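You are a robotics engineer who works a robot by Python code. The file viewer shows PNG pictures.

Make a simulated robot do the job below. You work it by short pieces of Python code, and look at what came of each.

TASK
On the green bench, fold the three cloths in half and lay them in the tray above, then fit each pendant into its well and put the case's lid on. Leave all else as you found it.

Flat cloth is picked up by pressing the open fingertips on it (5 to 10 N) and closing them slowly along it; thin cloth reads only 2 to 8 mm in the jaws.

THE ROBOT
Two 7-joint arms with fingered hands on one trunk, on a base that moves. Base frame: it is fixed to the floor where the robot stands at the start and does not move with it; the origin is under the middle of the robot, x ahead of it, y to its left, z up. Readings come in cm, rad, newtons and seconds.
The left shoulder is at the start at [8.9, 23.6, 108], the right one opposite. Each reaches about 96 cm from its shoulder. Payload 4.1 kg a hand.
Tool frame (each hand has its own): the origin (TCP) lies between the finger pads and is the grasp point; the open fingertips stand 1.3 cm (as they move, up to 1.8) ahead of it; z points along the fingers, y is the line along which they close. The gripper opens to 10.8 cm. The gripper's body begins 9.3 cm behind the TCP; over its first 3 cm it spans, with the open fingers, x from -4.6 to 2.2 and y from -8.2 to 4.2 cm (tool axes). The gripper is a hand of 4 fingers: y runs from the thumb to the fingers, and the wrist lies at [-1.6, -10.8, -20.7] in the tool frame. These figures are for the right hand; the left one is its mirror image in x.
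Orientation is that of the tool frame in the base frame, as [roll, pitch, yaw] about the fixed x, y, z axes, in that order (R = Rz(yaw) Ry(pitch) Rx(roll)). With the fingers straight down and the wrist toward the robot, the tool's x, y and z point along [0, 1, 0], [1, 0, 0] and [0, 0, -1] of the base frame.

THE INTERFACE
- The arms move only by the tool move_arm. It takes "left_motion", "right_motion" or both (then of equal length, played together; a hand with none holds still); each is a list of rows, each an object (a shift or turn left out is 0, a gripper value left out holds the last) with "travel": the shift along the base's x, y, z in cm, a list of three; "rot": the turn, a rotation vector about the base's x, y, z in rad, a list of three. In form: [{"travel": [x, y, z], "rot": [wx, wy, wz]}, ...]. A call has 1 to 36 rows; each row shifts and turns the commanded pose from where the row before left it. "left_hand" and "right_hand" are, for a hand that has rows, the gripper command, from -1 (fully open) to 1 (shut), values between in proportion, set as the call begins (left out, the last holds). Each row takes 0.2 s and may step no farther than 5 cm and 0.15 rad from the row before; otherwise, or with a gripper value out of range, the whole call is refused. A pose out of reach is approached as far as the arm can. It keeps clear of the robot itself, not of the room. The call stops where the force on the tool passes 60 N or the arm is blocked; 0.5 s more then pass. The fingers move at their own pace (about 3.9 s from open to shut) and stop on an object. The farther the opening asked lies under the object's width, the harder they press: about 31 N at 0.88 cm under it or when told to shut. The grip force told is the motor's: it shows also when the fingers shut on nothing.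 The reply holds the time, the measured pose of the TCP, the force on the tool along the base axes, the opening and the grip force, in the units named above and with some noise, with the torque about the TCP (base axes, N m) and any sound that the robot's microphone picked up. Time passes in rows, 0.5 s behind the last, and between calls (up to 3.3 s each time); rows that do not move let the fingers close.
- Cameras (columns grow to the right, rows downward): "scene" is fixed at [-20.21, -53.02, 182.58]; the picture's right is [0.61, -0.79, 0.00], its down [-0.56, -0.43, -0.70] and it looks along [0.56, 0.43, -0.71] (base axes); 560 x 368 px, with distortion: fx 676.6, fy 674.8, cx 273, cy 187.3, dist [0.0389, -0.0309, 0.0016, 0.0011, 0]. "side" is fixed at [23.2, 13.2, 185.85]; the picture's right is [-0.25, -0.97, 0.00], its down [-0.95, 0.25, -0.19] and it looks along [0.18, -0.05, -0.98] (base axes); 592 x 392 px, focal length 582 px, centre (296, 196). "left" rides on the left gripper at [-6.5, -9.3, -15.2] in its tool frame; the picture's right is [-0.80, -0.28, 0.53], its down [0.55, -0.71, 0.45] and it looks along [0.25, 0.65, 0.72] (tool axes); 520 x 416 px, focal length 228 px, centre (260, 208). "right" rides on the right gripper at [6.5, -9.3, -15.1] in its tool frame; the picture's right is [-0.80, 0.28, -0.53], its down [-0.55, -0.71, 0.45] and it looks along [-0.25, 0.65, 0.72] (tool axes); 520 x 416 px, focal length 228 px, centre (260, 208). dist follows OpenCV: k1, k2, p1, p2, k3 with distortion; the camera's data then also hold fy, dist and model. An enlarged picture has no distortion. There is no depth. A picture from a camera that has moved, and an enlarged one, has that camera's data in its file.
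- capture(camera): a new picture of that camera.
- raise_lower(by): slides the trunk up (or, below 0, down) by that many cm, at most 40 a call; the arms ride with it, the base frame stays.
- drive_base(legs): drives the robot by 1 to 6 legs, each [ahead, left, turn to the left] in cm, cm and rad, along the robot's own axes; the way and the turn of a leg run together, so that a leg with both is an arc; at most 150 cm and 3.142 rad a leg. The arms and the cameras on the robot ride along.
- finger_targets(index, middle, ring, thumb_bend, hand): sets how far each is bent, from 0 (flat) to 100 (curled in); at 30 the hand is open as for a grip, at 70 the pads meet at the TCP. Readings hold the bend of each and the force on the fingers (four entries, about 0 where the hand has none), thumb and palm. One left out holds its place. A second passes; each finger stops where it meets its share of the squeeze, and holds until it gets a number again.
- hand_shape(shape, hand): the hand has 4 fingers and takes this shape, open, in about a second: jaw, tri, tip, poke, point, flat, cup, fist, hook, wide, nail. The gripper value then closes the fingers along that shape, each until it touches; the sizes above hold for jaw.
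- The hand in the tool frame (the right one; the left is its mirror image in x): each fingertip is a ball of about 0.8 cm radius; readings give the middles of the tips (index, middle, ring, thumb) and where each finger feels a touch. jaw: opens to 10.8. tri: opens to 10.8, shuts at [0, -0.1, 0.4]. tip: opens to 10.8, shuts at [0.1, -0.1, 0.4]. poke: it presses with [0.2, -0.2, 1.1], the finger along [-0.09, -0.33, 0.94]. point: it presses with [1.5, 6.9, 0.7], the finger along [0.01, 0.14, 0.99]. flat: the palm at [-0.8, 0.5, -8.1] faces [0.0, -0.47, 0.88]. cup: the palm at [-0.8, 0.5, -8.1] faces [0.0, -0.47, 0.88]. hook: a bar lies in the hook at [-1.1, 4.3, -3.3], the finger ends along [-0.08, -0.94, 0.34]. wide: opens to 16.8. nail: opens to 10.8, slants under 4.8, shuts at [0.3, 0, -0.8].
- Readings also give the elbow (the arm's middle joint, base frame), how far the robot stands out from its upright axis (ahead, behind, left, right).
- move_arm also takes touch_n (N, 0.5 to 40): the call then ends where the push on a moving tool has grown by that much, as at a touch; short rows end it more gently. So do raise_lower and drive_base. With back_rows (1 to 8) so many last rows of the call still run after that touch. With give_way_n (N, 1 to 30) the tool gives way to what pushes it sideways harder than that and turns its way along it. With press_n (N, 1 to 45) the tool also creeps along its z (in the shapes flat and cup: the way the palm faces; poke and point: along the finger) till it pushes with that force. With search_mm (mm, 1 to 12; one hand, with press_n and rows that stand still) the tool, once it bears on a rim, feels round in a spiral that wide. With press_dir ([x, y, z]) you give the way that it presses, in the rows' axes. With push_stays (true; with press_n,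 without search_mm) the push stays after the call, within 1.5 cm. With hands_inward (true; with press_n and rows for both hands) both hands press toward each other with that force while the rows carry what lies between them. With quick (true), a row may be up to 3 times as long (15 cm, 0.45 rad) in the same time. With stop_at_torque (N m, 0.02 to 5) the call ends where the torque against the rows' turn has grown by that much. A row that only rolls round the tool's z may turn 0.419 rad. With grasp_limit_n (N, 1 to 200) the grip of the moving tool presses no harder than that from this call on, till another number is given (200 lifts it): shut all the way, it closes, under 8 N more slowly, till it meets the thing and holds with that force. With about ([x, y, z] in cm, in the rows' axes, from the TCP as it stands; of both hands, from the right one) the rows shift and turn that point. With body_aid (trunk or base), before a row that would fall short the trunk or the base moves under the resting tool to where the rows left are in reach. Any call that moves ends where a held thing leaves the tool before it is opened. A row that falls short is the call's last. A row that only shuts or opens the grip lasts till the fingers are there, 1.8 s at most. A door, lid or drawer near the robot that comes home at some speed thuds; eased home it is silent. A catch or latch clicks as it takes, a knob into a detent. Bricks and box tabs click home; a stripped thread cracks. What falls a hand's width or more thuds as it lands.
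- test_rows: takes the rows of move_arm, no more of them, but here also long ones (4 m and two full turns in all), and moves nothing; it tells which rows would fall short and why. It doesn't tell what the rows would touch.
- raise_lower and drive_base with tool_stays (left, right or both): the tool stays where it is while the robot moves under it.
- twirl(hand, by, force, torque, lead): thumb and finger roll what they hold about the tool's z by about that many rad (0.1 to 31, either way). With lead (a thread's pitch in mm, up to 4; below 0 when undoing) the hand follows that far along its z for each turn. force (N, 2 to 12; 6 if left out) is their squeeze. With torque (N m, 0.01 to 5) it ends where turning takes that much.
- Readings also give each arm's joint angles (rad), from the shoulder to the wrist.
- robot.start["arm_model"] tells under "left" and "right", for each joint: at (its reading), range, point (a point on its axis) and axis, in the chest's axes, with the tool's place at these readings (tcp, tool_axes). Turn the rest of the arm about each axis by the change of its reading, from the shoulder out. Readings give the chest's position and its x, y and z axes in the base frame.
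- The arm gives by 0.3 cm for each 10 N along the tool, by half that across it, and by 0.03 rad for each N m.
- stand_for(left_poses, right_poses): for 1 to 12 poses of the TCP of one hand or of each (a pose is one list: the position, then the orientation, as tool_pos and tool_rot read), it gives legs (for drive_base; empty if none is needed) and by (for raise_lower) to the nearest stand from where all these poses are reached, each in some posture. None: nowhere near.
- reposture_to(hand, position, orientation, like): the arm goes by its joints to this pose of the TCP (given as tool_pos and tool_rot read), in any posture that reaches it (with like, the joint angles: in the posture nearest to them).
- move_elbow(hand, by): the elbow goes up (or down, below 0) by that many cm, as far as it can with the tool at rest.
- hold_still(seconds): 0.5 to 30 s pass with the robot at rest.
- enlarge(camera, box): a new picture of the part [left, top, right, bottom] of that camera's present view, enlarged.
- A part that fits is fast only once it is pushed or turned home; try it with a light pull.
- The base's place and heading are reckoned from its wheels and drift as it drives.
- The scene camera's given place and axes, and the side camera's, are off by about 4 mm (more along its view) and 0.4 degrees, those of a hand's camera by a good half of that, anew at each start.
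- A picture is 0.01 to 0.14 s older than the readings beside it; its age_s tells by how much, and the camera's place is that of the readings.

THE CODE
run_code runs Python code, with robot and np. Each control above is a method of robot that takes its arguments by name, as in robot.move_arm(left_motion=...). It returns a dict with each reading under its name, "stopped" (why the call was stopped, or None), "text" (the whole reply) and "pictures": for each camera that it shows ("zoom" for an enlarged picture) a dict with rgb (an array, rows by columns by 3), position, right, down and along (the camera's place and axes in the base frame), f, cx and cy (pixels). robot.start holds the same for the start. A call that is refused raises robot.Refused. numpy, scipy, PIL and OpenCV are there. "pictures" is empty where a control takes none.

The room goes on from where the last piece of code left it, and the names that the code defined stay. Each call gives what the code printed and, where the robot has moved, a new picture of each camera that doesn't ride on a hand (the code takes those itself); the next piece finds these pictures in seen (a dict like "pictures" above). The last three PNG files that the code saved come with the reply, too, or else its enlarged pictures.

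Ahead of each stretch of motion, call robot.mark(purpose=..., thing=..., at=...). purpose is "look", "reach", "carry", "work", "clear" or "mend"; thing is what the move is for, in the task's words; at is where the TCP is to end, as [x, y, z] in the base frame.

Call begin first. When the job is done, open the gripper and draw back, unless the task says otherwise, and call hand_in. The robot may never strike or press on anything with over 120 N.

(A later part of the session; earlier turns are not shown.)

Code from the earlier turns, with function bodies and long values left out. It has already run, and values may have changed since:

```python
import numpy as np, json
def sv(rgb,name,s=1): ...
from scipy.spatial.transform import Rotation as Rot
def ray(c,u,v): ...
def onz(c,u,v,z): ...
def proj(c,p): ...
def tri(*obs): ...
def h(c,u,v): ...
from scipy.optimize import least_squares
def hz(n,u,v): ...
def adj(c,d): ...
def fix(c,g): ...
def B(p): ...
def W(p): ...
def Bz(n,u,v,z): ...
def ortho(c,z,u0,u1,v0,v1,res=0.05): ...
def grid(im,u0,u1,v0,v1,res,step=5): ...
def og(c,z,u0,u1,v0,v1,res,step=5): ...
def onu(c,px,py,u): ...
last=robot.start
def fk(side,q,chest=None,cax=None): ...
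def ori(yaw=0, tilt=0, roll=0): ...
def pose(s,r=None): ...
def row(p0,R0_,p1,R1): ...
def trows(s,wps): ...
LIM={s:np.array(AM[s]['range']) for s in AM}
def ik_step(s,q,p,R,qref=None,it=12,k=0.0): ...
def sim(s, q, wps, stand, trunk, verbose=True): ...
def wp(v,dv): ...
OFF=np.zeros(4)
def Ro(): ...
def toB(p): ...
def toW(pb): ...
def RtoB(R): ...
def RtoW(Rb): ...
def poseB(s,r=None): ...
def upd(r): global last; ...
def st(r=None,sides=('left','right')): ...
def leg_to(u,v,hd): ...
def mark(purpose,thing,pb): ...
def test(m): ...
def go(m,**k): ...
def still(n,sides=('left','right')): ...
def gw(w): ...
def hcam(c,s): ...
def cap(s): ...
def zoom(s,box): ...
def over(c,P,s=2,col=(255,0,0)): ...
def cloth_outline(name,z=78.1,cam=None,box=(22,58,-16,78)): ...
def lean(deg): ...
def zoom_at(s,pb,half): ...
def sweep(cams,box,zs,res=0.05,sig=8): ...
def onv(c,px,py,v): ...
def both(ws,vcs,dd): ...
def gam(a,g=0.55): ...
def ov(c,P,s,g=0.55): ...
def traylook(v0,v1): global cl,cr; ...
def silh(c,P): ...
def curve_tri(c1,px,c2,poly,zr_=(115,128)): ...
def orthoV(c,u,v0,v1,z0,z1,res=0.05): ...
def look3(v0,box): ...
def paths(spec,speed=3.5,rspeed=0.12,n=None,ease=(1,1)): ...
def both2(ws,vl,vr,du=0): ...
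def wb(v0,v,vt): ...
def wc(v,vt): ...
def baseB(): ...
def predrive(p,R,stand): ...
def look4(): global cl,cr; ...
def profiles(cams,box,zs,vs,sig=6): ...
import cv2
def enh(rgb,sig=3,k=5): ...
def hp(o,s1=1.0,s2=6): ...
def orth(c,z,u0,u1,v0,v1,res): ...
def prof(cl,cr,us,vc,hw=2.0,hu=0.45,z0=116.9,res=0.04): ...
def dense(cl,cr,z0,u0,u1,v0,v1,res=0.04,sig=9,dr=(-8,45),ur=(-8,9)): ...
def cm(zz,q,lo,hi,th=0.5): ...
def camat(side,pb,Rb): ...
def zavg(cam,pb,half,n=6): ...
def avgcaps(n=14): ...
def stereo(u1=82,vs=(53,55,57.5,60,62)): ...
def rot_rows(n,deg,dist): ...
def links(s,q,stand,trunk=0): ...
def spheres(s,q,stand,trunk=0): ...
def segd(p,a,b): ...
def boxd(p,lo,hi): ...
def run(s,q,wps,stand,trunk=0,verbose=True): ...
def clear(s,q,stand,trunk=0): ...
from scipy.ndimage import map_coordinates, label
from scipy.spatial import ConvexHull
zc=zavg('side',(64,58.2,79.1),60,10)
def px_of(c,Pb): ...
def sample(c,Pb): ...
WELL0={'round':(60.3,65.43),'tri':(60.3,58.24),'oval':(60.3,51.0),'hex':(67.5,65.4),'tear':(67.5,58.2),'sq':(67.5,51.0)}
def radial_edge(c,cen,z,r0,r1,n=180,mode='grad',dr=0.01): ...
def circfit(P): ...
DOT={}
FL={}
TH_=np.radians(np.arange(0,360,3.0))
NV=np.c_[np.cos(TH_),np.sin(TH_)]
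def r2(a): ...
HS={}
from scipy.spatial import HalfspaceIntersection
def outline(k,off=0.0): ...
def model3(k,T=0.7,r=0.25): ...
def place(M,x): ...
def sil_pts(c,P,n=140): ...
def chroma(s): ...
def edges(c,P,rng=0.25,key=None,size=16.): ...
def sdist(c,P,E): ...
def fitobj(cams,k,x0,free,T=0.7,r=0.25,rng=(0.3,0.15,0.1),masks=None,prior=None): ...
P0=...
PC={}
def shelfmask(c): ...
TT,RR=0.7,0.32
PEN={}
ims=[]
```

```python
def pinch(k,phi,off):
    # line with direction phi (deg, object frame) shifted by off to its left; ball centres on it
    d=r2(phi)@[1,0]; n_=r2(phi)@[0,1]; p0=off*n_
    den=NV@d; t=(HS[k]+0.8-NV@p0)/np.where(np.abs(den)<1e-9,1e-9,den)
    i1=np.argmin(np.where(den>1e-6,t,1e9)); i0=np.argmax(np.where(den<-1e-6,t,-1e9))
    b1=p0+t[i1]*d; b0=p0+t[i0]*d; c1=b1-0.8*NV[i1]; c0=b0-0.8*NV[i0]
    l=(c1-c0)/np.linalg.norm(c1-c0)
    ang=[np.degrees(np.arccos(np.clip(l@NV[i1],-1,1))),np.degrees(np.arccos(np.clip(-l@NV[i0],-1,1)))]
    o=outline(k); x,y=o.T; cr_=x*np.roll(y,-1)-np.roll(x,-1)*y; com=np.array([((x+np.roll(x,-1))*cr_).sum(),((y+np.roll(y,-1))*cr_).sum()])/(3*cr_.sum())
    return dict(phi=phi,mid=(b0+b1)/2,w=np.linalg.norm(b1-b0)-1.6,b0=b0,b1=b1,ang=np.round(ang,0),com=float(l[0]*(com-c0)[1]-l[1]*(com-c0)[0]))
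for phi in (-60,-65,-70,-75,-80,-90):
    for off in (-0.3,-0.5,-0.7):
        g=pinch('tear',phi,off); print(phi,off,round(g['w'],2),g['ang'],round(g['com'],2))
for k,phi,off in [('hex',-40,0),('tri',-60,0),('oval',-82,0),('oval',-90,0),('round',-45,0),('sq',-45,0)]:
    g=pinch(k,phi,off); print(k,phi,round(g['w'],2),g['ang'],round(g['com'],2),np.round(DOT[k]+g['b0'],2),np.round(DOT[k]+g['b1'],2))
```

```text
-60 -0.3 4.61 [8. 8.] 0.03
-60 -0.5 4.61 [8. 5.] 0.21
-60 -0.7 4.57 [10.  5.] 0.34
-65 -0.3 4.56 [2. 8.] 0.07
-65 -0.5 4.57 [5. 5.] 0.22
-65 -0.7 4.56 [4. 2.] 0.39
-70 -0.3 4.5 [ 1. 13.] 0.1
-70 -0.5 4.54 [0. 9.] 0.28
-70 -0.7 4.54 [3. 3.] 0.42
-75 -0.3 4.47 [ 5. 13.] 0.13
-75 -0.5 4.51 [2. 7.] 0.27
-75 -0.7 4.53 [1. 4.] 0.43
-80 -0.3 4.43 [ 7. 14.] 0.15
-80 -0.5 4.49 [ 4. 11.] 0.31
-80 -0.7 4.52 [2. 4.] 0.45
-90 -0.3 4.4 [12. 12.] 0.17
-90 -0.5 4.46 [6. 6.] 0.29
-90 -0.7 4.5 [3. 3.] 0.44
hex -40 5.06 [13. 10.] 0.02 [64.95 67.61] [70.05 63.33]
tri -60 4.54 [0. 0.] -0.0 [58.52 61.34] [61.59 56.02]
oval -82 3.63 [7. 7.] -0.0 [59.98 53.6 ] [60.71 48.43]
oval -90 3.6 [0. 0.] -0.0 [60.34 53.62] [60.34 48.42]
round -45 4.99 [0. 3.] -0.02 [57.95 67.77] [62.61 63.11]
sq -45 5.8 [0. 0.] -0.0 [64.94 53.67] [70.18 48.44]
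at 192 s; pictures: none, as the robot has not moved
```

```python
G={k:pinch(k,phi,off) for k,phi,off in [('hex',-40,0),('tri',-60,0),('tear',-63,-0.35),('oval',-84,0),('round',-45,0),('sq',-45,0)]}
LEAN={'hex':0,'tri':0,'tear':5,'oval':20,'round':20,'sq':20}
PEN['round'][3]=-13
def gpose(k,x,z):
    g=G[k]; p=np.r_[np.array(x[:2])+r2(x[3])@g['mid'],z]; R=ori(x[3]+g['phi'],0,LEAN[k])
    return p,R
def tcp_for(p,R,tip=(0,0,0.4)): return p-R@np.array(tip)
ORDER=['hex','tear','tri','oval','round','sq']
wps=[('pre',(52,6,88),ori(-25,0,0))]
for k in ORDER:
    for tag,x in (('p',PEN[k]),('w',[*DOT[k],0,0.25])):
        p,R=gpose(k,x,82.8); wps.append((tag+k,tcp_for(p,R),R))
wps+=[('lid',(64.6,25.3,81),ori(-30,0,0)),('lidw',(63.9,58.25,84.5),ori(-33,0,0))]
stand=(-4,9.5,0)
pL,RL=predrive((52,6,88),ori(-25,0,0),stand); pR,RR_=predrive((45,-42,92),ori(0,0,0),stand)
print(np.round(pL,1),np.round(pR,1))
outL=[('a',(53,66,125.5),ori(0,6)),('b',(45,62,122),ori(0,2)),('c',(44,53,105),ori(-5,0)),('d',pL,RL)]
outR=[('a',(53,45,125.5),ori(0,6)),('b',(45,33,121),ori(2,2)),('c',(44.5,13,104),ori(6,0)),('d',pR,RR_)]
qL,_=run('left',np.array(last['left_joint angles']),outL,tuple(baseB()),0)
qR,_=run('right',np.array(last['right_joint angles']),outR,tuple(baseB()),0)
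print(); run('left',qL,wps,stand,0);
```

```text
[46.5 40.  88. ] [49.6 -8.4 92. ]
a        e0.0 mg 0.37 j6 [ 1.72  1.05 -0.82  1.65  1.41 -1.64  0.77] el [ 19.  84. 123.] []
b        e0.0 mg 0.29 j6 [ 1.69  1.14 -0.77  1.96  1.54 -1.71  1.  ] el [ 16.  86. 122.] []
c        e0.0 mg 0.23 j4 [ 1.46  1.02 -0.91  2.29  1.29 -1.58  1.26] el [ 20.  85. 115.] []
d        e0.0 mg 0.32 j4 [ 1.3   0.66 -1.21  2.2   0.82 -1.48  1.34] el [ 28.  77. 103.] []
a        e0.0 mg 0.30 j6 [ 2.17  0.7  -1.27  1.18 -1.72  1.7  -2.03] el [ 34.  12. 134.] []
b        e0.0 mg 0.27 j6 [ 2.11  1.05 -1.22  1.7  -1.56  1.74 -1.88] el [ 33.  -1. 133.] []
c        e0.0 mg 0.33 j4 [ 1.71  1.68 -1.25  2.18 -1.63  1.35 -2.1 ] el [ 22. -21. 123.] []
d        e0.0 mg 0.01 j7 [ 1.36  2.02 -1.57  1.89 -1.4   0.68 -2.99] el [ 10. -25. 121.] []

pre      e0.0 mg 0.32 j4 [ 1.3   0.66 -1.21  2.2   0.82 -1.48  1.34] el [ 41.  46. 103.] [('shelf', 4.1, 'j6b')]
phex     e0.0 mg 0.77 j4 [ 1.32  0.46 -1.27  1.74  0.82 -1.22  1.08] el [ 43.  39. 101.] [('shelf', 2.2, 'j6b')]
whex     e0.0 mg 0.87 j5 [ 1.07  1.25 -0.99  1.04  2.   -1.08 -0.81] el [ 27.  65. 107.] [('wall', 1.7, 'pip'), ('shelf', 1.8, 'fore'), ('brL', 3.6, 'j6')]
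ptear    e0.0 mg 0.63 j4 [ 1.31  0.67 -1.3   1.88  0.93 -1.05  0.74] el [ 41.  46. 103.] [('shelf', 2.3, 'j6b')]
wtear    e0.0 mg 0.77 j5 [ 1.12  1.24 -1.05  1.16  2.09 -1.13 -1.1 ] el [ 28.  64. 108.] [('shelf', 1.3, 'fore'), ('wall', 2.8, 'pip'), ('brL', 3.7, 'j6')]
ptri     e0.0 mg 0.76 j2 [ 1.45  0.36 -1.38  1.58  1.   -0.99  0.86] el [ 44.  33. 105.] [('shelf', 2.4, 'j6b')]
wtri     e0.0 mg 0.66 j5 [ 1.09  1.43 -1.15  1.41  2.21 -1.05 -1.  ] el [ 22.  67. 111.] [('shelf', 1.4, 'fore')]
poval    e0.0 mg 1.00 j4 [ 1.42  0.64 -1.33  1.52  1.62 -0.76 -0.66] el [ 42.  44. 107.] [('wall', 2.4, 'j6b'), ('shelf', 3.2, 'fore'), ('bench', 4.8, 'idx')]
woval    e0.0 mg 0.73 j5 [ 1.05  1.48 -1.13  1.72  2.13 -0.84 -1.32] el [ 21.  68. 111.] [('shelf', 3.0, 'fore'), ('bench', 4.8, 'idx')]
pround   e0.0 mg 0.81 j2 [ 1.42  0.4  -1.38  1.47  0.89 -0.96  0.43] el [ 43.  35. 104.] [('wall', 1.2, 'pip'), ('shelf', 2.9, 'j6b'), ('bench', 4.8, 'idx')]
wround   e0.0 mg 0.78 j4 [ 1.09  1.64 -1.37  1.73  1.77 -0.51 -0.62] el [ 16.  70. 114.] [('bench', 4.8, 'idx')]
psq      e0.0 mg 0.62 j2 [ 1.49  0.22 -1.41  1.29  0.91 -0.95  0.46] el [ 43.  28. 105.] [('wall', 1.6, 'pip'), ('shelf', 2.8, 'j6b'), ('bench', 4.9, 'idx')]
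wsq      e0.0 mg 0.73 j4 [ 1.19  1.39 -1.4   1.78  1.27 -0.59 -0.05] el [ 24.  66. 111.] [('wall', 3.0, 'pip'), ('shelf', 3.4, 'j6b'), ('bench', 4.8, 'idx')]
lid      e0.0 mg 0.60 j4 [ 1.2   1.03 -1.32  1.92  0.97 -0.89  0.82] el [ 34.  58. 105.] [('bench', 3.2, 'idx'), ('wall', 4.4, 'idx'), ('shelf', 4.6, 'j6b')]
lidw     e0.0 mg 0.95 j4 [ 1.14  1.46 -1.24  1.56  1.88 -0.78 -0.33] el [ 22.  67. 112.] [('shelf', 1.7, 'j6')]
at 192 s; pictures: none, as the robot has not moved
```

```python
for pk,yw,tl in [((45,-36,100),-15,0),((48,-36,98),-10,15),((48,-40,100),-20,10),((47,-33,100),-15,5)]:
    pR,RR_=predrive(pk,ori(yw,tl,0),stand)
    outR=[('a',(53,45,125.5),ori(0,6)),('b',(45.5,33,122),ori(0,3)),('c',(44.5,15,110),ori(0,3)),('d',pR,RR_)]
    print(pk,np.round(pR,1)); qR,_=run('right',np.array(last['right_joint angles']),outR,tuple(baseB()),0)
```

```text
(45, -36, 100) [ 48.3  -2.5 100. ]
a        e0.0 mg 0.30 j6 [ 2.17  0.7  -1.27  1.18 -1.72  1.7  -2.03] el [ 34.  12. 134.] []
b        e0.0 mg 0.25 j6 [ 2.13  1.04 -1.24  1.67 -1.57  1.75 -1.87] el [ 33.  -1. 133.] []
c        e0.0 mg 0.39 j4 [ 1.87  1.59 -1.24  2.12 -1.61  1.52 -1.97] el [ 24. -18. 125.] [('shelf', 3.0, 'idx')]
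d        e0.0 mg 0.48 j4 [ 1.59  1.97 -1.43  2.03 -1.64  1.11 -2.39] el [ 12. -25. 121.] [('shelf', 3.3, 'palm')]
(48, -36, 98) [51.3 -1.9 98. ]
a        e0.0 mg 0.30 j6 [ 2.17  0.7  -1.27  1.18 -1.72  1.7  -2.03] el [ 34.  12. 134.] []
b        e0.0 mg 0.25 j6 [ 2.13  1.04 -1.24  1.67 -1.57  1.75 -1.87] el [ 33.  -1. 133.] []
c        e0.0 mg 0.39 j4 [ 1.87  1.59 -1.24  2.12 -1.61  1.52 -1.97] el [ 24. -18. 125.] [('shelf', 3.0, 'idx')]
d        e0.0 mg 0.38 j4 [ 1.53  2.01 -1.47  2.14 -1.92  0.8  -2.24] el [ 10. -25. 121.] [('shelf', 4.3, 'palm')]
(48, -40, 100) [ 52.1  -5.8 100. ]
a        e0.0 mg 0.30 j6 [ 2.17  0.7  -1.27  1.18 -1.72  1.7  -2.03] el [ 34.  12. 134.] []
b        e0.0 mg 0.25 j6 [ 2.13  1.04 -1.24  1.67 -1.57  1.75 -1.87] el [ 33.  -1. 133.] []
c        e0.0 mg 0.39 j4 [ 1.87  1.59 -1.24  2.12 -1.61  1.52 -1.97] el [ 24. -18. 125.] [('shelf', 3.0, 'idx')]
d        e0.0 mg 0.49 j4 [ 1.57  1.99 -1.45  2.02 -1.83  0.99 -2.26] el [ 11. -25. 121.] [('shelf', 2.0, 'palm')]
(47, -33, 100) [ 49.7   0.8 100. ]
a        e0.0 mg 0.30 j6 [ 2.17  0.7  -1.27  1.18 -1.72  1.7  -2.03] el [ 34.  12. 134.] []
b        e0.0 mg 0.25 j6 [ 2.13  1.04 -1.24  1.67 -1.57  1.75 -1.87] el [ 33.  -1. 133.] []
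c        e0.0 mg 0.39 j4 [ 1.87  1.59 -1.24  2.12 -1.61  1.52 -1.97] el [ 24. -18. 125.] [('shelf', 3.0, 'idx')]
d        e0.0 mg 0.42 j4 [ 1.6   1.9  -1.4   2.1  -1.77  1.1  -2.22] el [ 14. -24. 121.] [('shelf', 2.8, 'palm')]
at 192 s; pictures: none, as the robot has not moved
```

```python
def along(s,rows,extra=(),verbose=True):
    q=np.array(last[s+'_joint angles']); p,R=poseB(s); stand=tuple(baseB()); worst={}; mgm=(9,0)
    tr=last['chest position'][2]-107.0
    o=W((0,0,0)); M=np.array([W((1,0,0))-o,W((0,1,0))-o,[0,0,1.]]).T
    L_=LIM[s] if isinstance(LIM,dict) else LIM
    for i,r in enumerate(rows):
        p=p+M.T@np.array(r.get('travel',[0,0,0])); R=Rot.from_rotvec(M.T@np.array(r.get('rot',[0,0,0]))).as_matrix()@R
        q=sim(s,q,[(p,R)],stand,tr,verbose=False); c=clear(s,q,stand,tr)
        for nm,pt,rad in extra:
            pp=p+R@np.array(pt)
            for ob,d in [('wall',74.8-pp[0]),('shelf',boxd(pp,(54.3,-13.3,113.2),(75,77,120)))]:
                if d-rad<c[ob][0]: c[ob]=(round(float(d-rad),1),nm)
        for k,v in c.items():
            if k not in worst or v[0]<worst[k][0]: worst[k]=v+(i,)
        mg=np.minimum(q-L_[:,0],L_[:,1]-q)
        if mg.min()<mgm[0]: mgm=(round(float(mg.min()),2),int(mg.argmin())+1,i)
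    if verbose: print(s,len(rows),'rows',{k:v for k,v in worst.items() if v[0]<5},'joint margin',mgm)
    return worst
pR,RR_=predrive((45,-36,100),ori(-15,0,0),stand)
sp={'left':[((54,66,125.6),ori(0,6)),((45.5,62.5,122.5),ori(0,3)),((43.6,53,106),ori(-5,0)),(pL,RL)],
    'right':[((54,45,125.6),ori(0,6)),((45.5,34,122.5),ori(0,3)),((44.3,15,110),ori(0,2)),(pR,RR_)]}
m=paths(sp,speed=[3.0,3.8,4.3,4.3])
OPEN=[('tipF',(0,6.2,0.4),0.9),('pipF',(0,6.8,-3.5),1.1),('mcp',(0,4,-9),1.4),('thumb',(0,-6.1,0.2),0.9)]
along('left',m['left_motion'],OPEN); along('right',m['right_motion'],OPEN); print(test(m))
```

```text
left 19 rows {'shelf': (2.3, 'pipF', 9)} joint margin (0.19, 4, 14)
right 19 rows {'shelf': (2.1, 'pipF', 10)} joint margin (0.26, 6, 6)
rows 19 every row is in reach
every row is in reach
left fingertips at the last pose, as now bent (base frame): [[59.8, 23.7, 87.6], [60.6, 25.3, 87.6], [61.4, 26.9, 88.0], [49.8, 30.5, 87.7]]
right fingertips at the last pose, as now bent (base frame): [[52.3, -15.6, 99.6], [51.8, -17.4, 99.6], [51.4, -19.0, 100.0], [40.3, -13.4, 99.7]]
at 192 s; pictures: scene, side
```

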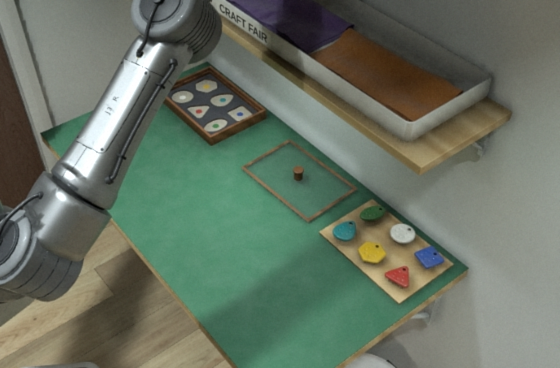

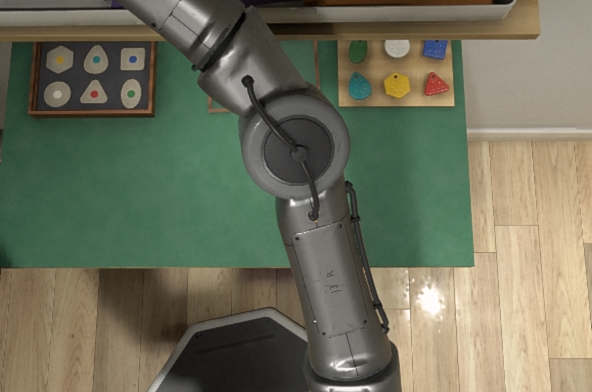

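```python
mark('clear','beige cloth',pL)
go(m); st()
mark('reach','yellow pendant',(52,6,88))
lg=leg_to(*stand); print(lg)
r=robot.drive_base(legs=[lg] if np.ndim(lg)==1 else lg); upd(r); st(); print(np.round(baseB(),2))
cl=cap('left'); sv(gam(cl['rgb'],0.8),'a.png',2)
```

```text
t 197.0 stopped: None base [-0.91, 32.72, -0.038] chest z 107.0
left [46.44 40.08 87.99] rot [  0.14  -0.34 -12.52] F [0.0, 1.4, 3.4] w 10.66 g 0.1 ff [0.0, 0.0, 0.1, 0.0, 0.0, 0.0] 
    q [1.304, 0.668, -1.222, 2.211, 0.812, -1.484, 1.36] elbow [ 27.  77. 104.] tips [[-0.82, 6.07, 0.44], [1.0, 5.98, 0.41], [2.66, 5.98, -0.04], [0.7, -6.07, 0.23]]
right [48.33 -2.49 99.98] rot [-0.01 -0.32 -3.24] F [0.0, -0.3, -0.6] w 10.63 g 0.0 ff [0.0, 0.0, 0.1, 0.1, 0.1, 0.0] 
    q [1.468, 1.969, -1.288, 2.042, -1.639, 1.11, -2.374] elbow [ 12. -25. 121.] tips [[0.87, 6.12, 0.41], [-0.93, 6.16, 0.46], [-2.7, 6.18, 0.05], [-0.62, -6.09, 0.2]]
[2.6895872059599877, -22.747918747891934, -0.20930683893766172]
t 199.4 stopped: None base [-1.64, 9.93, -0.251] chest z 107.01
left [51.8   5.91 88.03] rot [  0.16  -0.36 -24.72] F [0.7, -0.6, 1.5] w 10.66 g 0.0 ff [0.1, 0.1, 0.1, 0.1, 0.0, 0.0] 
    q [1.304, 0.668, -1.222, 2.213, 0.812, -1.484, 1.361] elbow [ 41.  46. 104.] tips [[-0.82, 6.07, 0.44], [1.0, 5.98, 0.41], [2.66, 5.98, -0.04], [0.7, -6.07, 0.23]]
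right [ 44.7  -36.1   99.99] rot [ -0.04  -0.32 -15.44] F [-0.3, -1.3, 0.4] w 10.63 g 0.1 ff [0.0, 0.0, 0.1, 0.1, 0.0, 0.0] 
    q [1.468, 1.97, -1.288, 2.042, -1.639, 1.11, -2.372] elbow [  4. -50. 121.] tips [[0.87, 6.12, 0.41], [-0.93, 6.16, 0.46], [-2.7, 6.18, 0.05], [-0.62, -6.09, 0.2]]
[-4.17  9.53 -0.21]
at 199 s; pictures: scene, side, a.png
```

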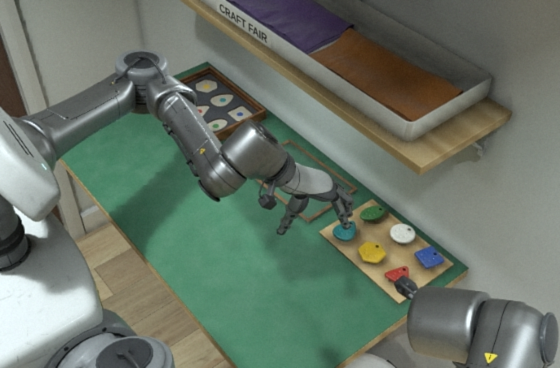

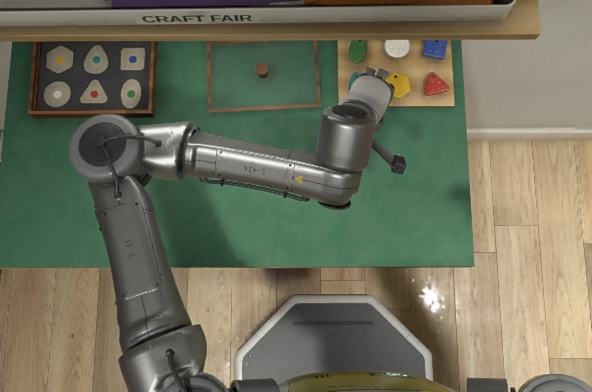

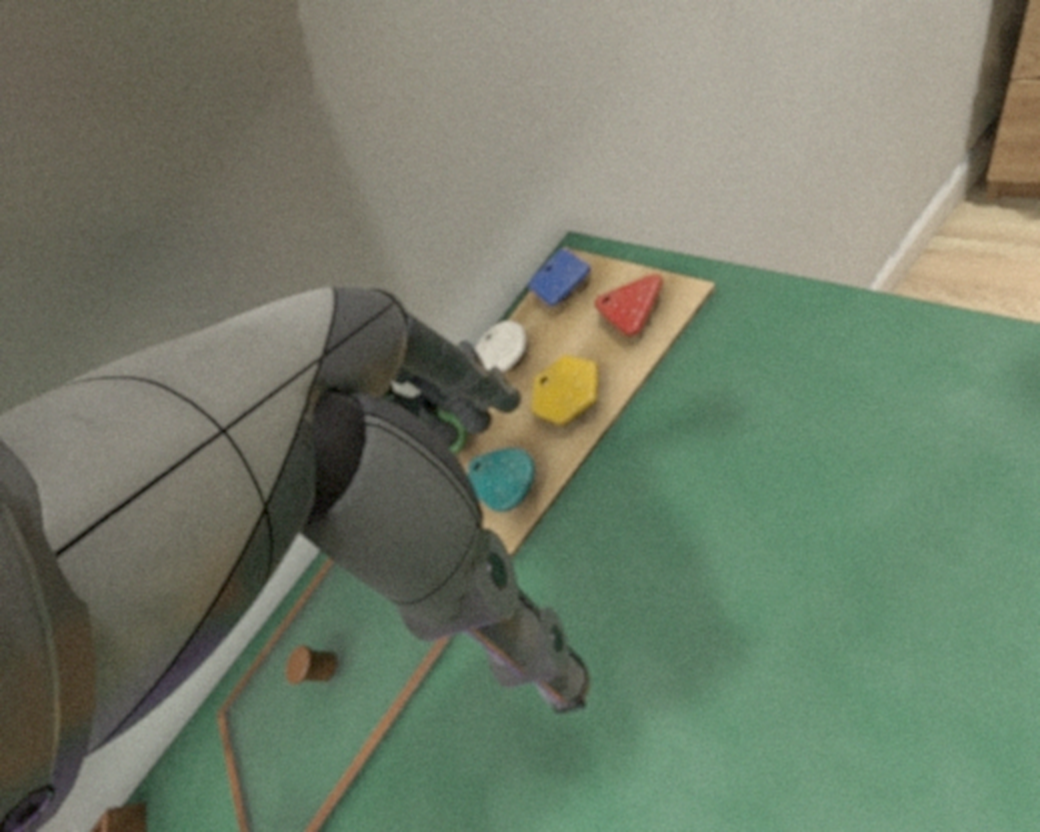

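```python
r=robot.hand_shape(shape='tip',hand='left'); upd(r); st()
cs=[robot.capture(camera='left')['pictures']['left'] for i in range(5)]
for c in cs: print(np.round(c['position'],3),np.round(c['along'],4))
print(cs[0].keys())
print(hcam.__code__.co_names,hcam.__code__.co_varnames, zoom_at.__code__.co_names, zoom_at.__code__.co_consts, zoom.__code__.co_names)
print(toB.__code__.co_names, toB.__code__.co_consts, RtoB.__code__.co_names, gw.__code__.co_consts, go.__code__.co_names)
sv(gam(cs[0]['rgb'],0.8),'a.png',2)
zs=zavg('scene',(52,6,92),70,2); sv(gam(zs['rgb'],0.7),'b.png',2)
```

```text
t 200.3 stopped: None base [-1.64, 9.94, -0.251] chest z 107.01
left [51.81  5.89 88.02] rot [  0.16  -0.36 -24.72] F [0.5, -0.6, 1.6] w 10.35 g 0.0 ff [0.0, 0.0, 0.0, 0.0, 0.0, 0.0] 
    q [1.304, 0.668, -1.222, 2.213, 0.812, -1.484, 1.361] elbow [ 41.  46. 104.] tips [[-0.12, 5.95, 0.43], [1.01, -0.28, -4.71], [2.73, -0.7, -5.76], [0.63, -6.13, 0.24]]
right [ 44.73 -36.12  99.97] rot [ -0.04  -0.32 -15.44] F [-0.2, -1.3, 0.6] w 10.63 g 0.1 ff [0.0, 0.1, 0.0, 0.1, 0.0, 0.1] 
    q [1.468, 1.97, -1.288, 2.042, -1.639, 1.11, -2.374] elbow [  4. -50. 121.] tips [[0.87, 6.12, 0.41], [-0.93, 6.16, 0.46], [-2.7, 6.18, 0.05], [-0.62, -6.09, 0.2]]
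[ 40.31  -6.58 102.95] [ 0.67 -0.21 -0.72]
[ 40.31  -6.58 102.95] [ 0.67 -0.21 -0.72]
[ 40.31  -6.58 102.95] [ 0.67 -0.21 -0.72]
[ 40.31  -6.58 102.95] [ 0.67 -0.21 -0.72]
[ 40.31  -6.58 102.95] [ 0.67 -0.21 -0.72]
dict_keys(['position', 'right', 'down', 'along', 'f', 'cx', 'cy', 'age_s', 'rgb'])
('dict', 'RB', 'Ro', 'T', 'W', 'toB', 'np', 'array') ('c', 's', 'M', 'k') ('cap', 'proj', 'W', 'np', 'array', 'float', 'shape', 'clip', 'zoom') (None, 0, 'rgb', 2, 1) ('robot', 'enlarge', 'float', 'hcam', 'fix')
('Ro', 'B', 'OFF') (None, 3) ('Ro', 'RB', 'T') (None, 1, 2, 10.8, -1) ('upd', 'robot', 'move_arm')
at 200 s; pictures: scene, side, a.png, b.png
```

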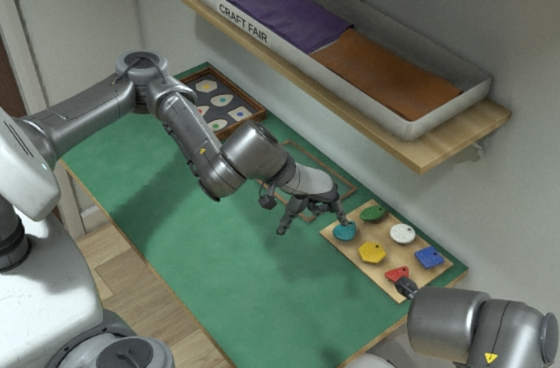

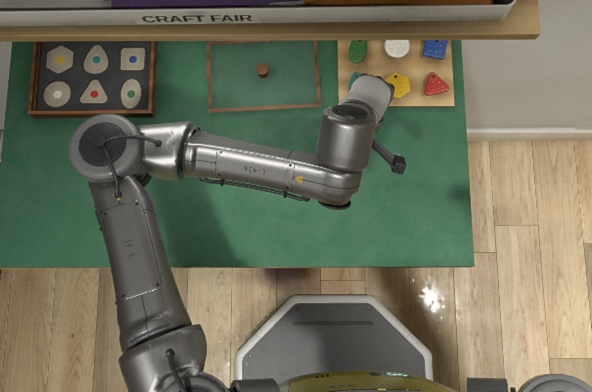

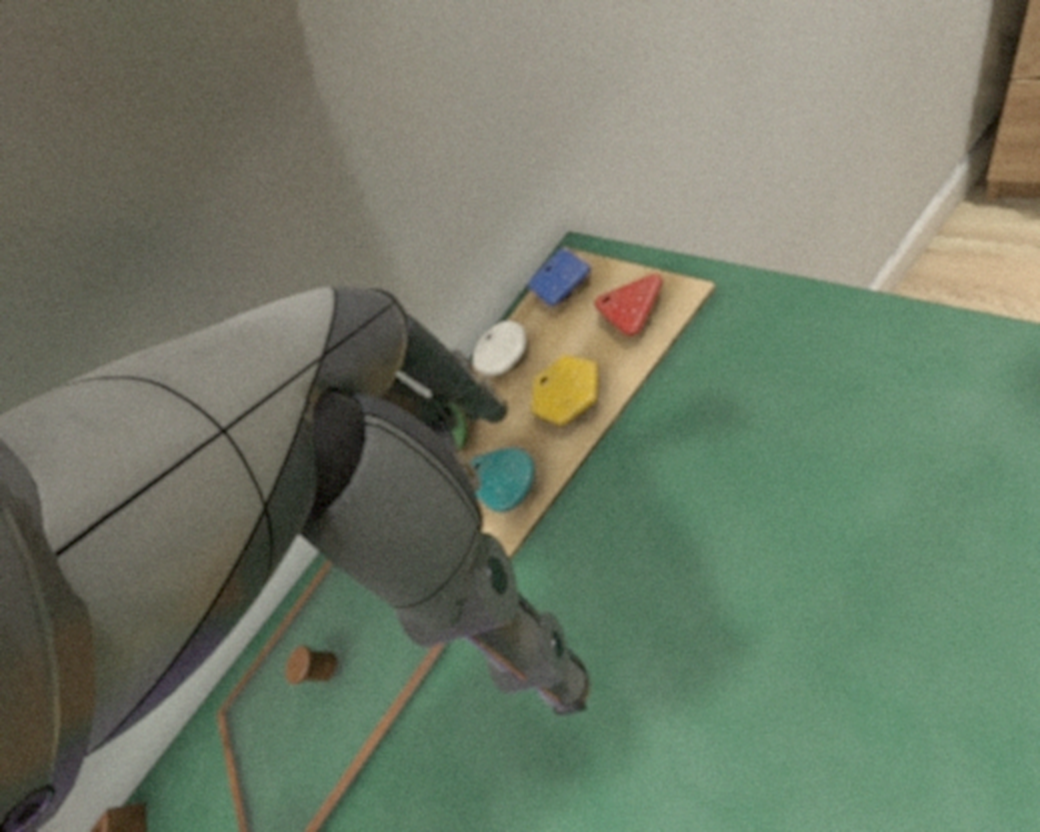

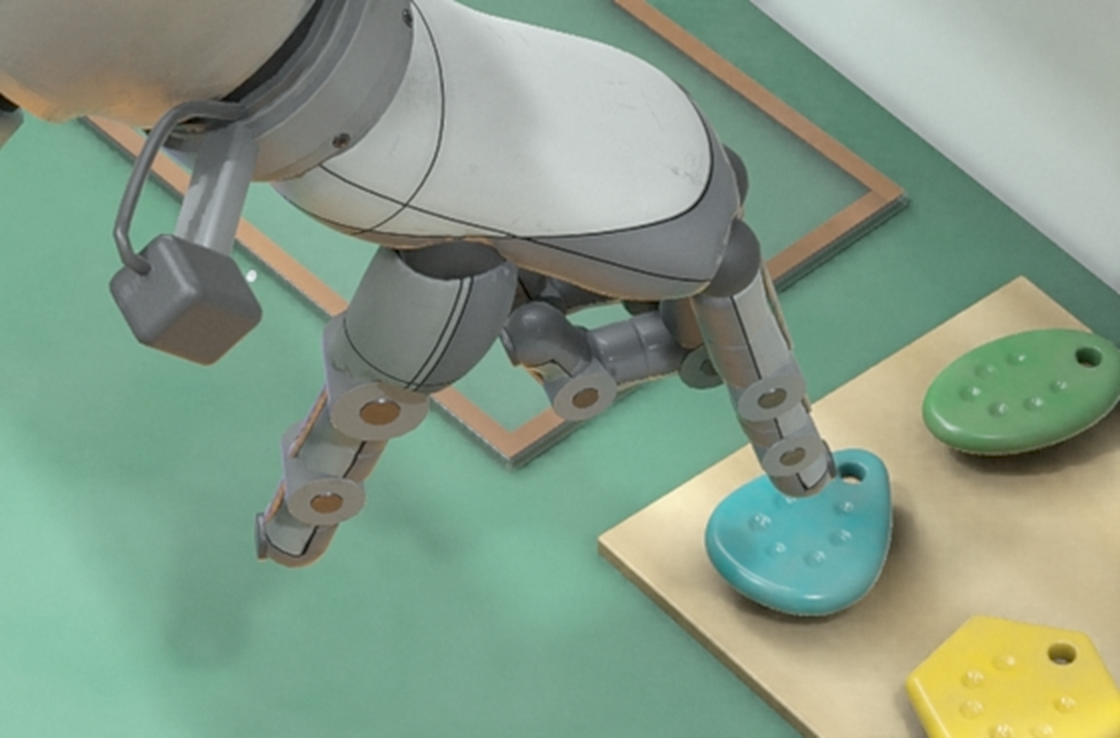

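```python
np.set_printoptions(precision=3,suppress=True,linewidth=160)
print(cs[0]['position'],cs[0]['along'],cs[0]['right'],last['left_tool_pos'],last['left_tool_rot'])
o_=OFF.copy(); OFF[3]=1.0; print(toB(W((50,0,0))), toB(W((0,0,0)))); OFF[:]=o_
_o=W((0,0,0)); MB=np.array([W((1,0,0))-_o,W((0,1,0))-_o,[0,0,1.]]).T; print(_o)
p,R=poseB('left'); Rraw=Rot.from_euler('xyz',last['left_tool_rot']).as_matrix()
print(Rraw.T@(np.array(cs[0]['position'])-last['left_tool_pos']), Rraw.T@np.array([cs[0][k] for k in ('right','down','along')]).T)
print(robot.start['pictures']['left']['position'], robot.start['left_tool_pos'], robot.start['left_tool_rot'])
c=robot.start['pictures']['left']; Rs_=Rot.from_euler('xyz',robot.start['left_tool_rot']).as_matrix()
print(Rs_.T@(np.array(c['position'])-robot.start['left_tool_pos']), Rs_.T@np.array([c[k] for k in ('right','down','along')]).T)
```

```text
[ 40.31  -6.58 102.95] [ 0.665 -0.214 -0.715] [-0.719 -0.443 -0.536] [51.75, -7.3, 88.02] [3.136, -0.004, 0.892]
[26.865 42.374  0.   ] [-0.15  0.3   0.  ]
[0. 0. 0.]
[ -6.563  -9.272 -15.008] [[-0.798  0.549  0.248]
 [-0.284 -0.707  0.648]
 [ 0.531  0.447  0.72 ]]
[ 55.03   8.4  106.15] [64.32, 14.97, 91.13] [-3.14, -0.002, 1.572]
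[ -6.529  -9.322 -15.018] [[-0.798  0.548  0.249]
 [-0.283 -0.707  0.648]
 [ 0.531  0.447  0.719]]
at 200 s; pictures: none, as the robot has not moved
```

```python
CT=np.array([-6.54,-9.30,-15.02]); CR=np.array([[-0.798,0.5485,0.2485],[-0.2835,-0.707,0.648],[0.531,0.447,0.7195]])
u_,s_,vt_=np.linalg.svd(CR); CR=u_@vt_
HE=np.zeros(6)   # camera mount error in the tool frame: shift, rotvec
def rawpose(c):
    A=np.array([c['right'],c['down'],c['along']],float).T; u_,s_,vt_=np.linalg.svd(A)
    return np.array(c['position'],float),u_@vt_
def corr(c,off=None,he=None):
    off=OFF if off is None else off; he=HE if he is None else he
    p,A=rawpose(c); Rt=A@CR.T
    p=p+Rt@he[:3]; A=Rt@Rot.from_rotvec(he[3:]).as_matrix()@CR
    Rz=Rot.from_euler('z',off[3]).as_matrix()
    pb=Rz@(MB.T@p)+off[:3]; Ab=Rz@MB.T@A
    d=dict(c); d['position']=MB@pb; A=MB@Ab; d['right'],d['down'],d['along']=A.T; return d
def rzoom(pb,half,n=3):
    c=corr(robot.capture(camera='left')['pictures']['left']); x,y=px_of(c,pb)[0]
    hx=half*1.25; x=np.clip(x,hx,520-hx); y=np.clip(y,half,416-half)
    zs=[robot.enlarge(camera='left',box=[float(x-hx),float(y-half),float(x+hx),float(y+half)])['pictures']['zoom'] for i in range(n)]
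    z=dict(zs[-1]); z['rgb']=np.mean([a['rgb'] for a in zs],0).astype(np.float32); return z
OBS=[]   # (view id, raw camera without picture, pixel, bench point, sigma in cm)
def show(items,name='a.png',scale=1.0):
    ims=[]
    for c,k,x,E in items:
        im=gam(np.clip(c['rgb'],0,255).astype(np.uint8),0.8).copy()
        if k is not None:
            q,nn,_=sil_pts(c,place(model3(k,TT,RR),x),70)
            for a in q: cv2.circle(im,(int(round(a[0])),int(round(a[1]))),1,(255,0,255),-1)
        if E is not None:
            for a in E[::2]: cv2.circle(im,(int(round(a[0])),int(round(a[1]))),1,(0,255,255),-1)
        ims.append(im)
    while len(ims)%3 and len(ims)>3: ims.append(np.zeros_like(ims[0]))
    sv(np.vstack([np.hstack(ims[i:i+3]) for i in range(0,len(ims),3)]),name,scale)
def seepen(vid,keys,half=36,add=True):
    items=[]
    for k in keys:
        z=rzoom(PEN[k][:3],half); c=corr(z)
        x,e,obs=fitobj([c],k,PEN[k],[0,1],TT,RR,rng=(0.8,0.4,0.2,0.1))
        print(k,np.round(x[:2]-PEN[k][:2],2),'res %.3f'%e,len(obs[0][1]))
        if add: OBS.append((vid,{a:z[a] for a in z if a!='rgb'},px_of(c,x[:3])[0],np.array(PEN[k][:3]),0.025,k))
        items.append((c,k,x,None))
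    return items
def solve(verbose=True,armsig=0.06):
    vids=sorted(set(o[0] for o in OBS)); off0=np.array([-0.15,0.3,0,0])
    def f_(y):
        off,he=y[:4],y[4:10]; r=[]
        for vid,c,px,P,sg,nm in OBS:
            j=10+3*vids.index(vid); cc=corr(c,off,he); d=np.linalg.norm(cc['position']-MB@P)
            r+=list((px_of(cc,P+y[j:j+3])[0]-px)*d/c['f']/sg)
        return np.r_[r,(off-off0)/[1,1,0.25,0.01],he/[0.15,0.15,0.15,0.003,0.003,0.003],y[10:]/armsig]
    rr=least_squares(f_,np.r_[OFF,HE,np.zeros(3*len(vids))],x_scale=np.r_[1,1,1,0.02,1,1,1,0.04,0.04,0.04,np.ones(3*len(vids))],loss='soft_l1',f_scale=2)
    OFF[:]=rr.x[:4]; HE[:]=rr.x[4:10]
    cov=np.linalg.inv(rr.jac.T@rr.jac); sd=np.sqrt(np.diag(cov))
    if verbose:
        print('OFF',OFF.round(4),'sd',sd[:4].round(3)); print('HE',HE.round(4),'sd',sd[4:10].round(3))
        print('rms',np.sqrt(np.mean(rr.fun[:2*len(OBS)]**2)).round(2),{v:rr.x[10+3*i:13+3*i].round(2).tolist() for i,v in enumerate(vids)})
    return {v:rr.x[10+3*i:13+3*i] for i,v in enumerate(vids)}
show(seepen(0,['hex','tri','tear','round','sq']))
solve()
```

```text
hex [ 0.04 -0.06] res 0.041 140
tri [ 0.02 -0.27] res 0.019 133
tear [0.04 0.03] res 0.028 135
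round [ 0.3  -0.22] res 0.016 140
sq [ 0.21 -0.29] res 0.014 120
OFF [ 0.261  0.036 -0.267  0.004] sd [0.174 0.266 0.165 0.004]
HE [-0.002  0.01   0.088  0.004  0.    -0.   ] sd [0.148 0.149 0.143 0.003 0.003 0.003]
rms 1.14 {0: [-0.0, 0.0, 0.01]}
at 200 s; pictures: a.png
```

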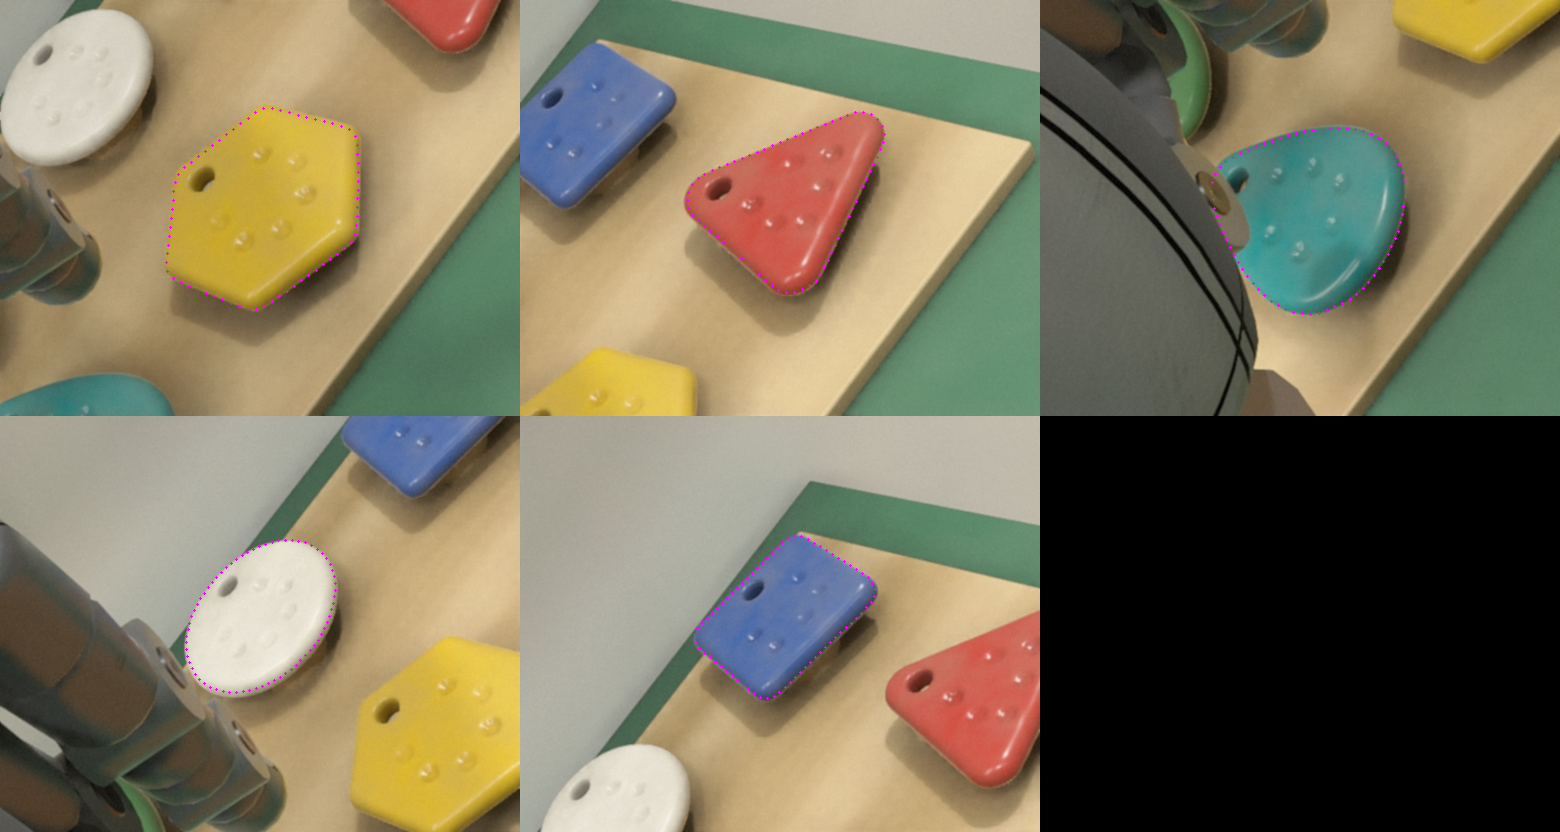

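```python
def tipmodel(w):
    xt=np.interp(w,[0.6,3,4.5,7,10.4],[-0.05,0.08,0.26,0.53,0.7]); zt=np.interp(w,[0.6,3,4.5,10.4],[0.43,0.32,0.27,0.24])
    return np.array([-0.12,w/2+0.8,0.41]),np.array([xt,-w/2-0.8,zt])
def tool_for(P,phi,lean,w):
    a,b=tipmodel(w); d=(a-b)/np.linalg.norm(a-b); ax=np.cross([0,1,0],d)
    Rc=Rot.from_rotvec(ax/np.linalg.norm(ax)*np.arcsin(np.linalg.norm(ax))).as_matrix()
    R=ori(phi,0,lean)@Rc.T
    return np.array(P,float)-R@((a+b)/2),R
def gtool(k,x,z):
    g=G[k]; return tool_for(np.r_[np.array(x[:2])+r2(x[3])@g['mid'],z],x[3]+g['phi'],LEAN[k],g['w'])
def stL():
    p,R=poseB('left'); t=np.array(last['left_fingertips'])
    print('t',last['time'],'stop',last['stopped'],'tcp',p.round(2),'F',last['left_wrist_force'],'w',last['left_width'],'g',last['left_grip_force'],'ff',last['left_finger forces'])
    print('   index',t[0],(p+R@t[0]).round(2),'thumb',t[3],(p+R@t[3]).round(2),'elbow',toB(np.array(last['left_elbow'])).round(0),'q',np.round(last['left_joint angles'],2))
    snd=[l for l in last['text'].split('\n') if 'sound' in l.lower() or 'heard' in l.lower()]
    if snd: print(snd)
upd(last)
OBS.clear(); it=seepen(0,['hex','tri','tear','round','sq']); solve()
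p1,R1=gtool('hex',PEN['hex'],81.2)
print(p1)
m=paths({'left':[(p1+[-1.6,1.2,2.6],R1),(p1,R1)]},speed=[2.0,1.0])
along('left',m['left_motion'])
mark('reach','yellow pendant',gtool('hex',PEN['hex'],79.55)[0])
go(m,left_hand=gw(6.1)); stL()
cl=cap('left'); sv(gam(cl['rgb'],0.8),'b.png',2)
show(seepen(1,['hex','tri','sq'],half=50)); solve()
zs=zavg('scene',(61.6,-0.9,81),40,2); sv(gam(zs['rgb'],0.8),'c.png',2)
```

```text
hex [0.03 0.  ] res 0.006 140
tri [0.02 0.03] res 0.010 140
tear [ 0.04 -0.01] res 0.013 137
round [-0. -0.] res 0.009 140
sq [-0.01  0.05] res 0.020 137
OFF [ 0.135  0.103 -0.239  0.004] sd [0.172 0.257 0.159 0.003]
HE [-0.002  0.007  0.08   0.002 -0.    -0.   ] sd [0.148 0.148 0.141 0.002 0.002 0.003]
rms 0.23 {0: [-0.0, 0.0, 0.01]}
[61.556 -0.964 81.539]
left 10 rows {'shelf': (0.9, 'j6b', 3), 'bench': (3.9, 'idx', 9)} joint margin (0.35, 4, 0)
t 202.7 stop None tcp [61.5  -0.97 81.48] F [0.7, -0.2, 1.3] w 6.22 g 0.1 ff [0.0, 0.1, 0.0, 0.1, 0.0, 0.0]
   index [0.02 3.78 0.42] [64.88 -2.68 81.13] thumb [ 0.4  -3.83  0.37] [58.28  1.13 81.04] elbow [ 42.  39. 100.] q [ 1.3   0.46 -1.3   1.76  0.74 -1.24  1.18]
hex [-0.02  0.03] res 0.015 124
tri [-0.03  0.01] res 0.009 140
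sq [0.04 0.01] res 0.014 136
OFF [ 0.173  0.107 -0.261  0.003] sd [0.161 0.24  0.153 0.003]
HE [ 0.005  0.007  0.088  0.002 -0.001 -0.   ] sd [0.148 0.148 0.142 0.002 0.002 0.003]
rms 0.28 {0: [0.01, -0.01, -0.01], 1: [-0.02, 0.01, 0.02]}
at 203 s; pictures: scene, side, b.png, a.png, c.png
```

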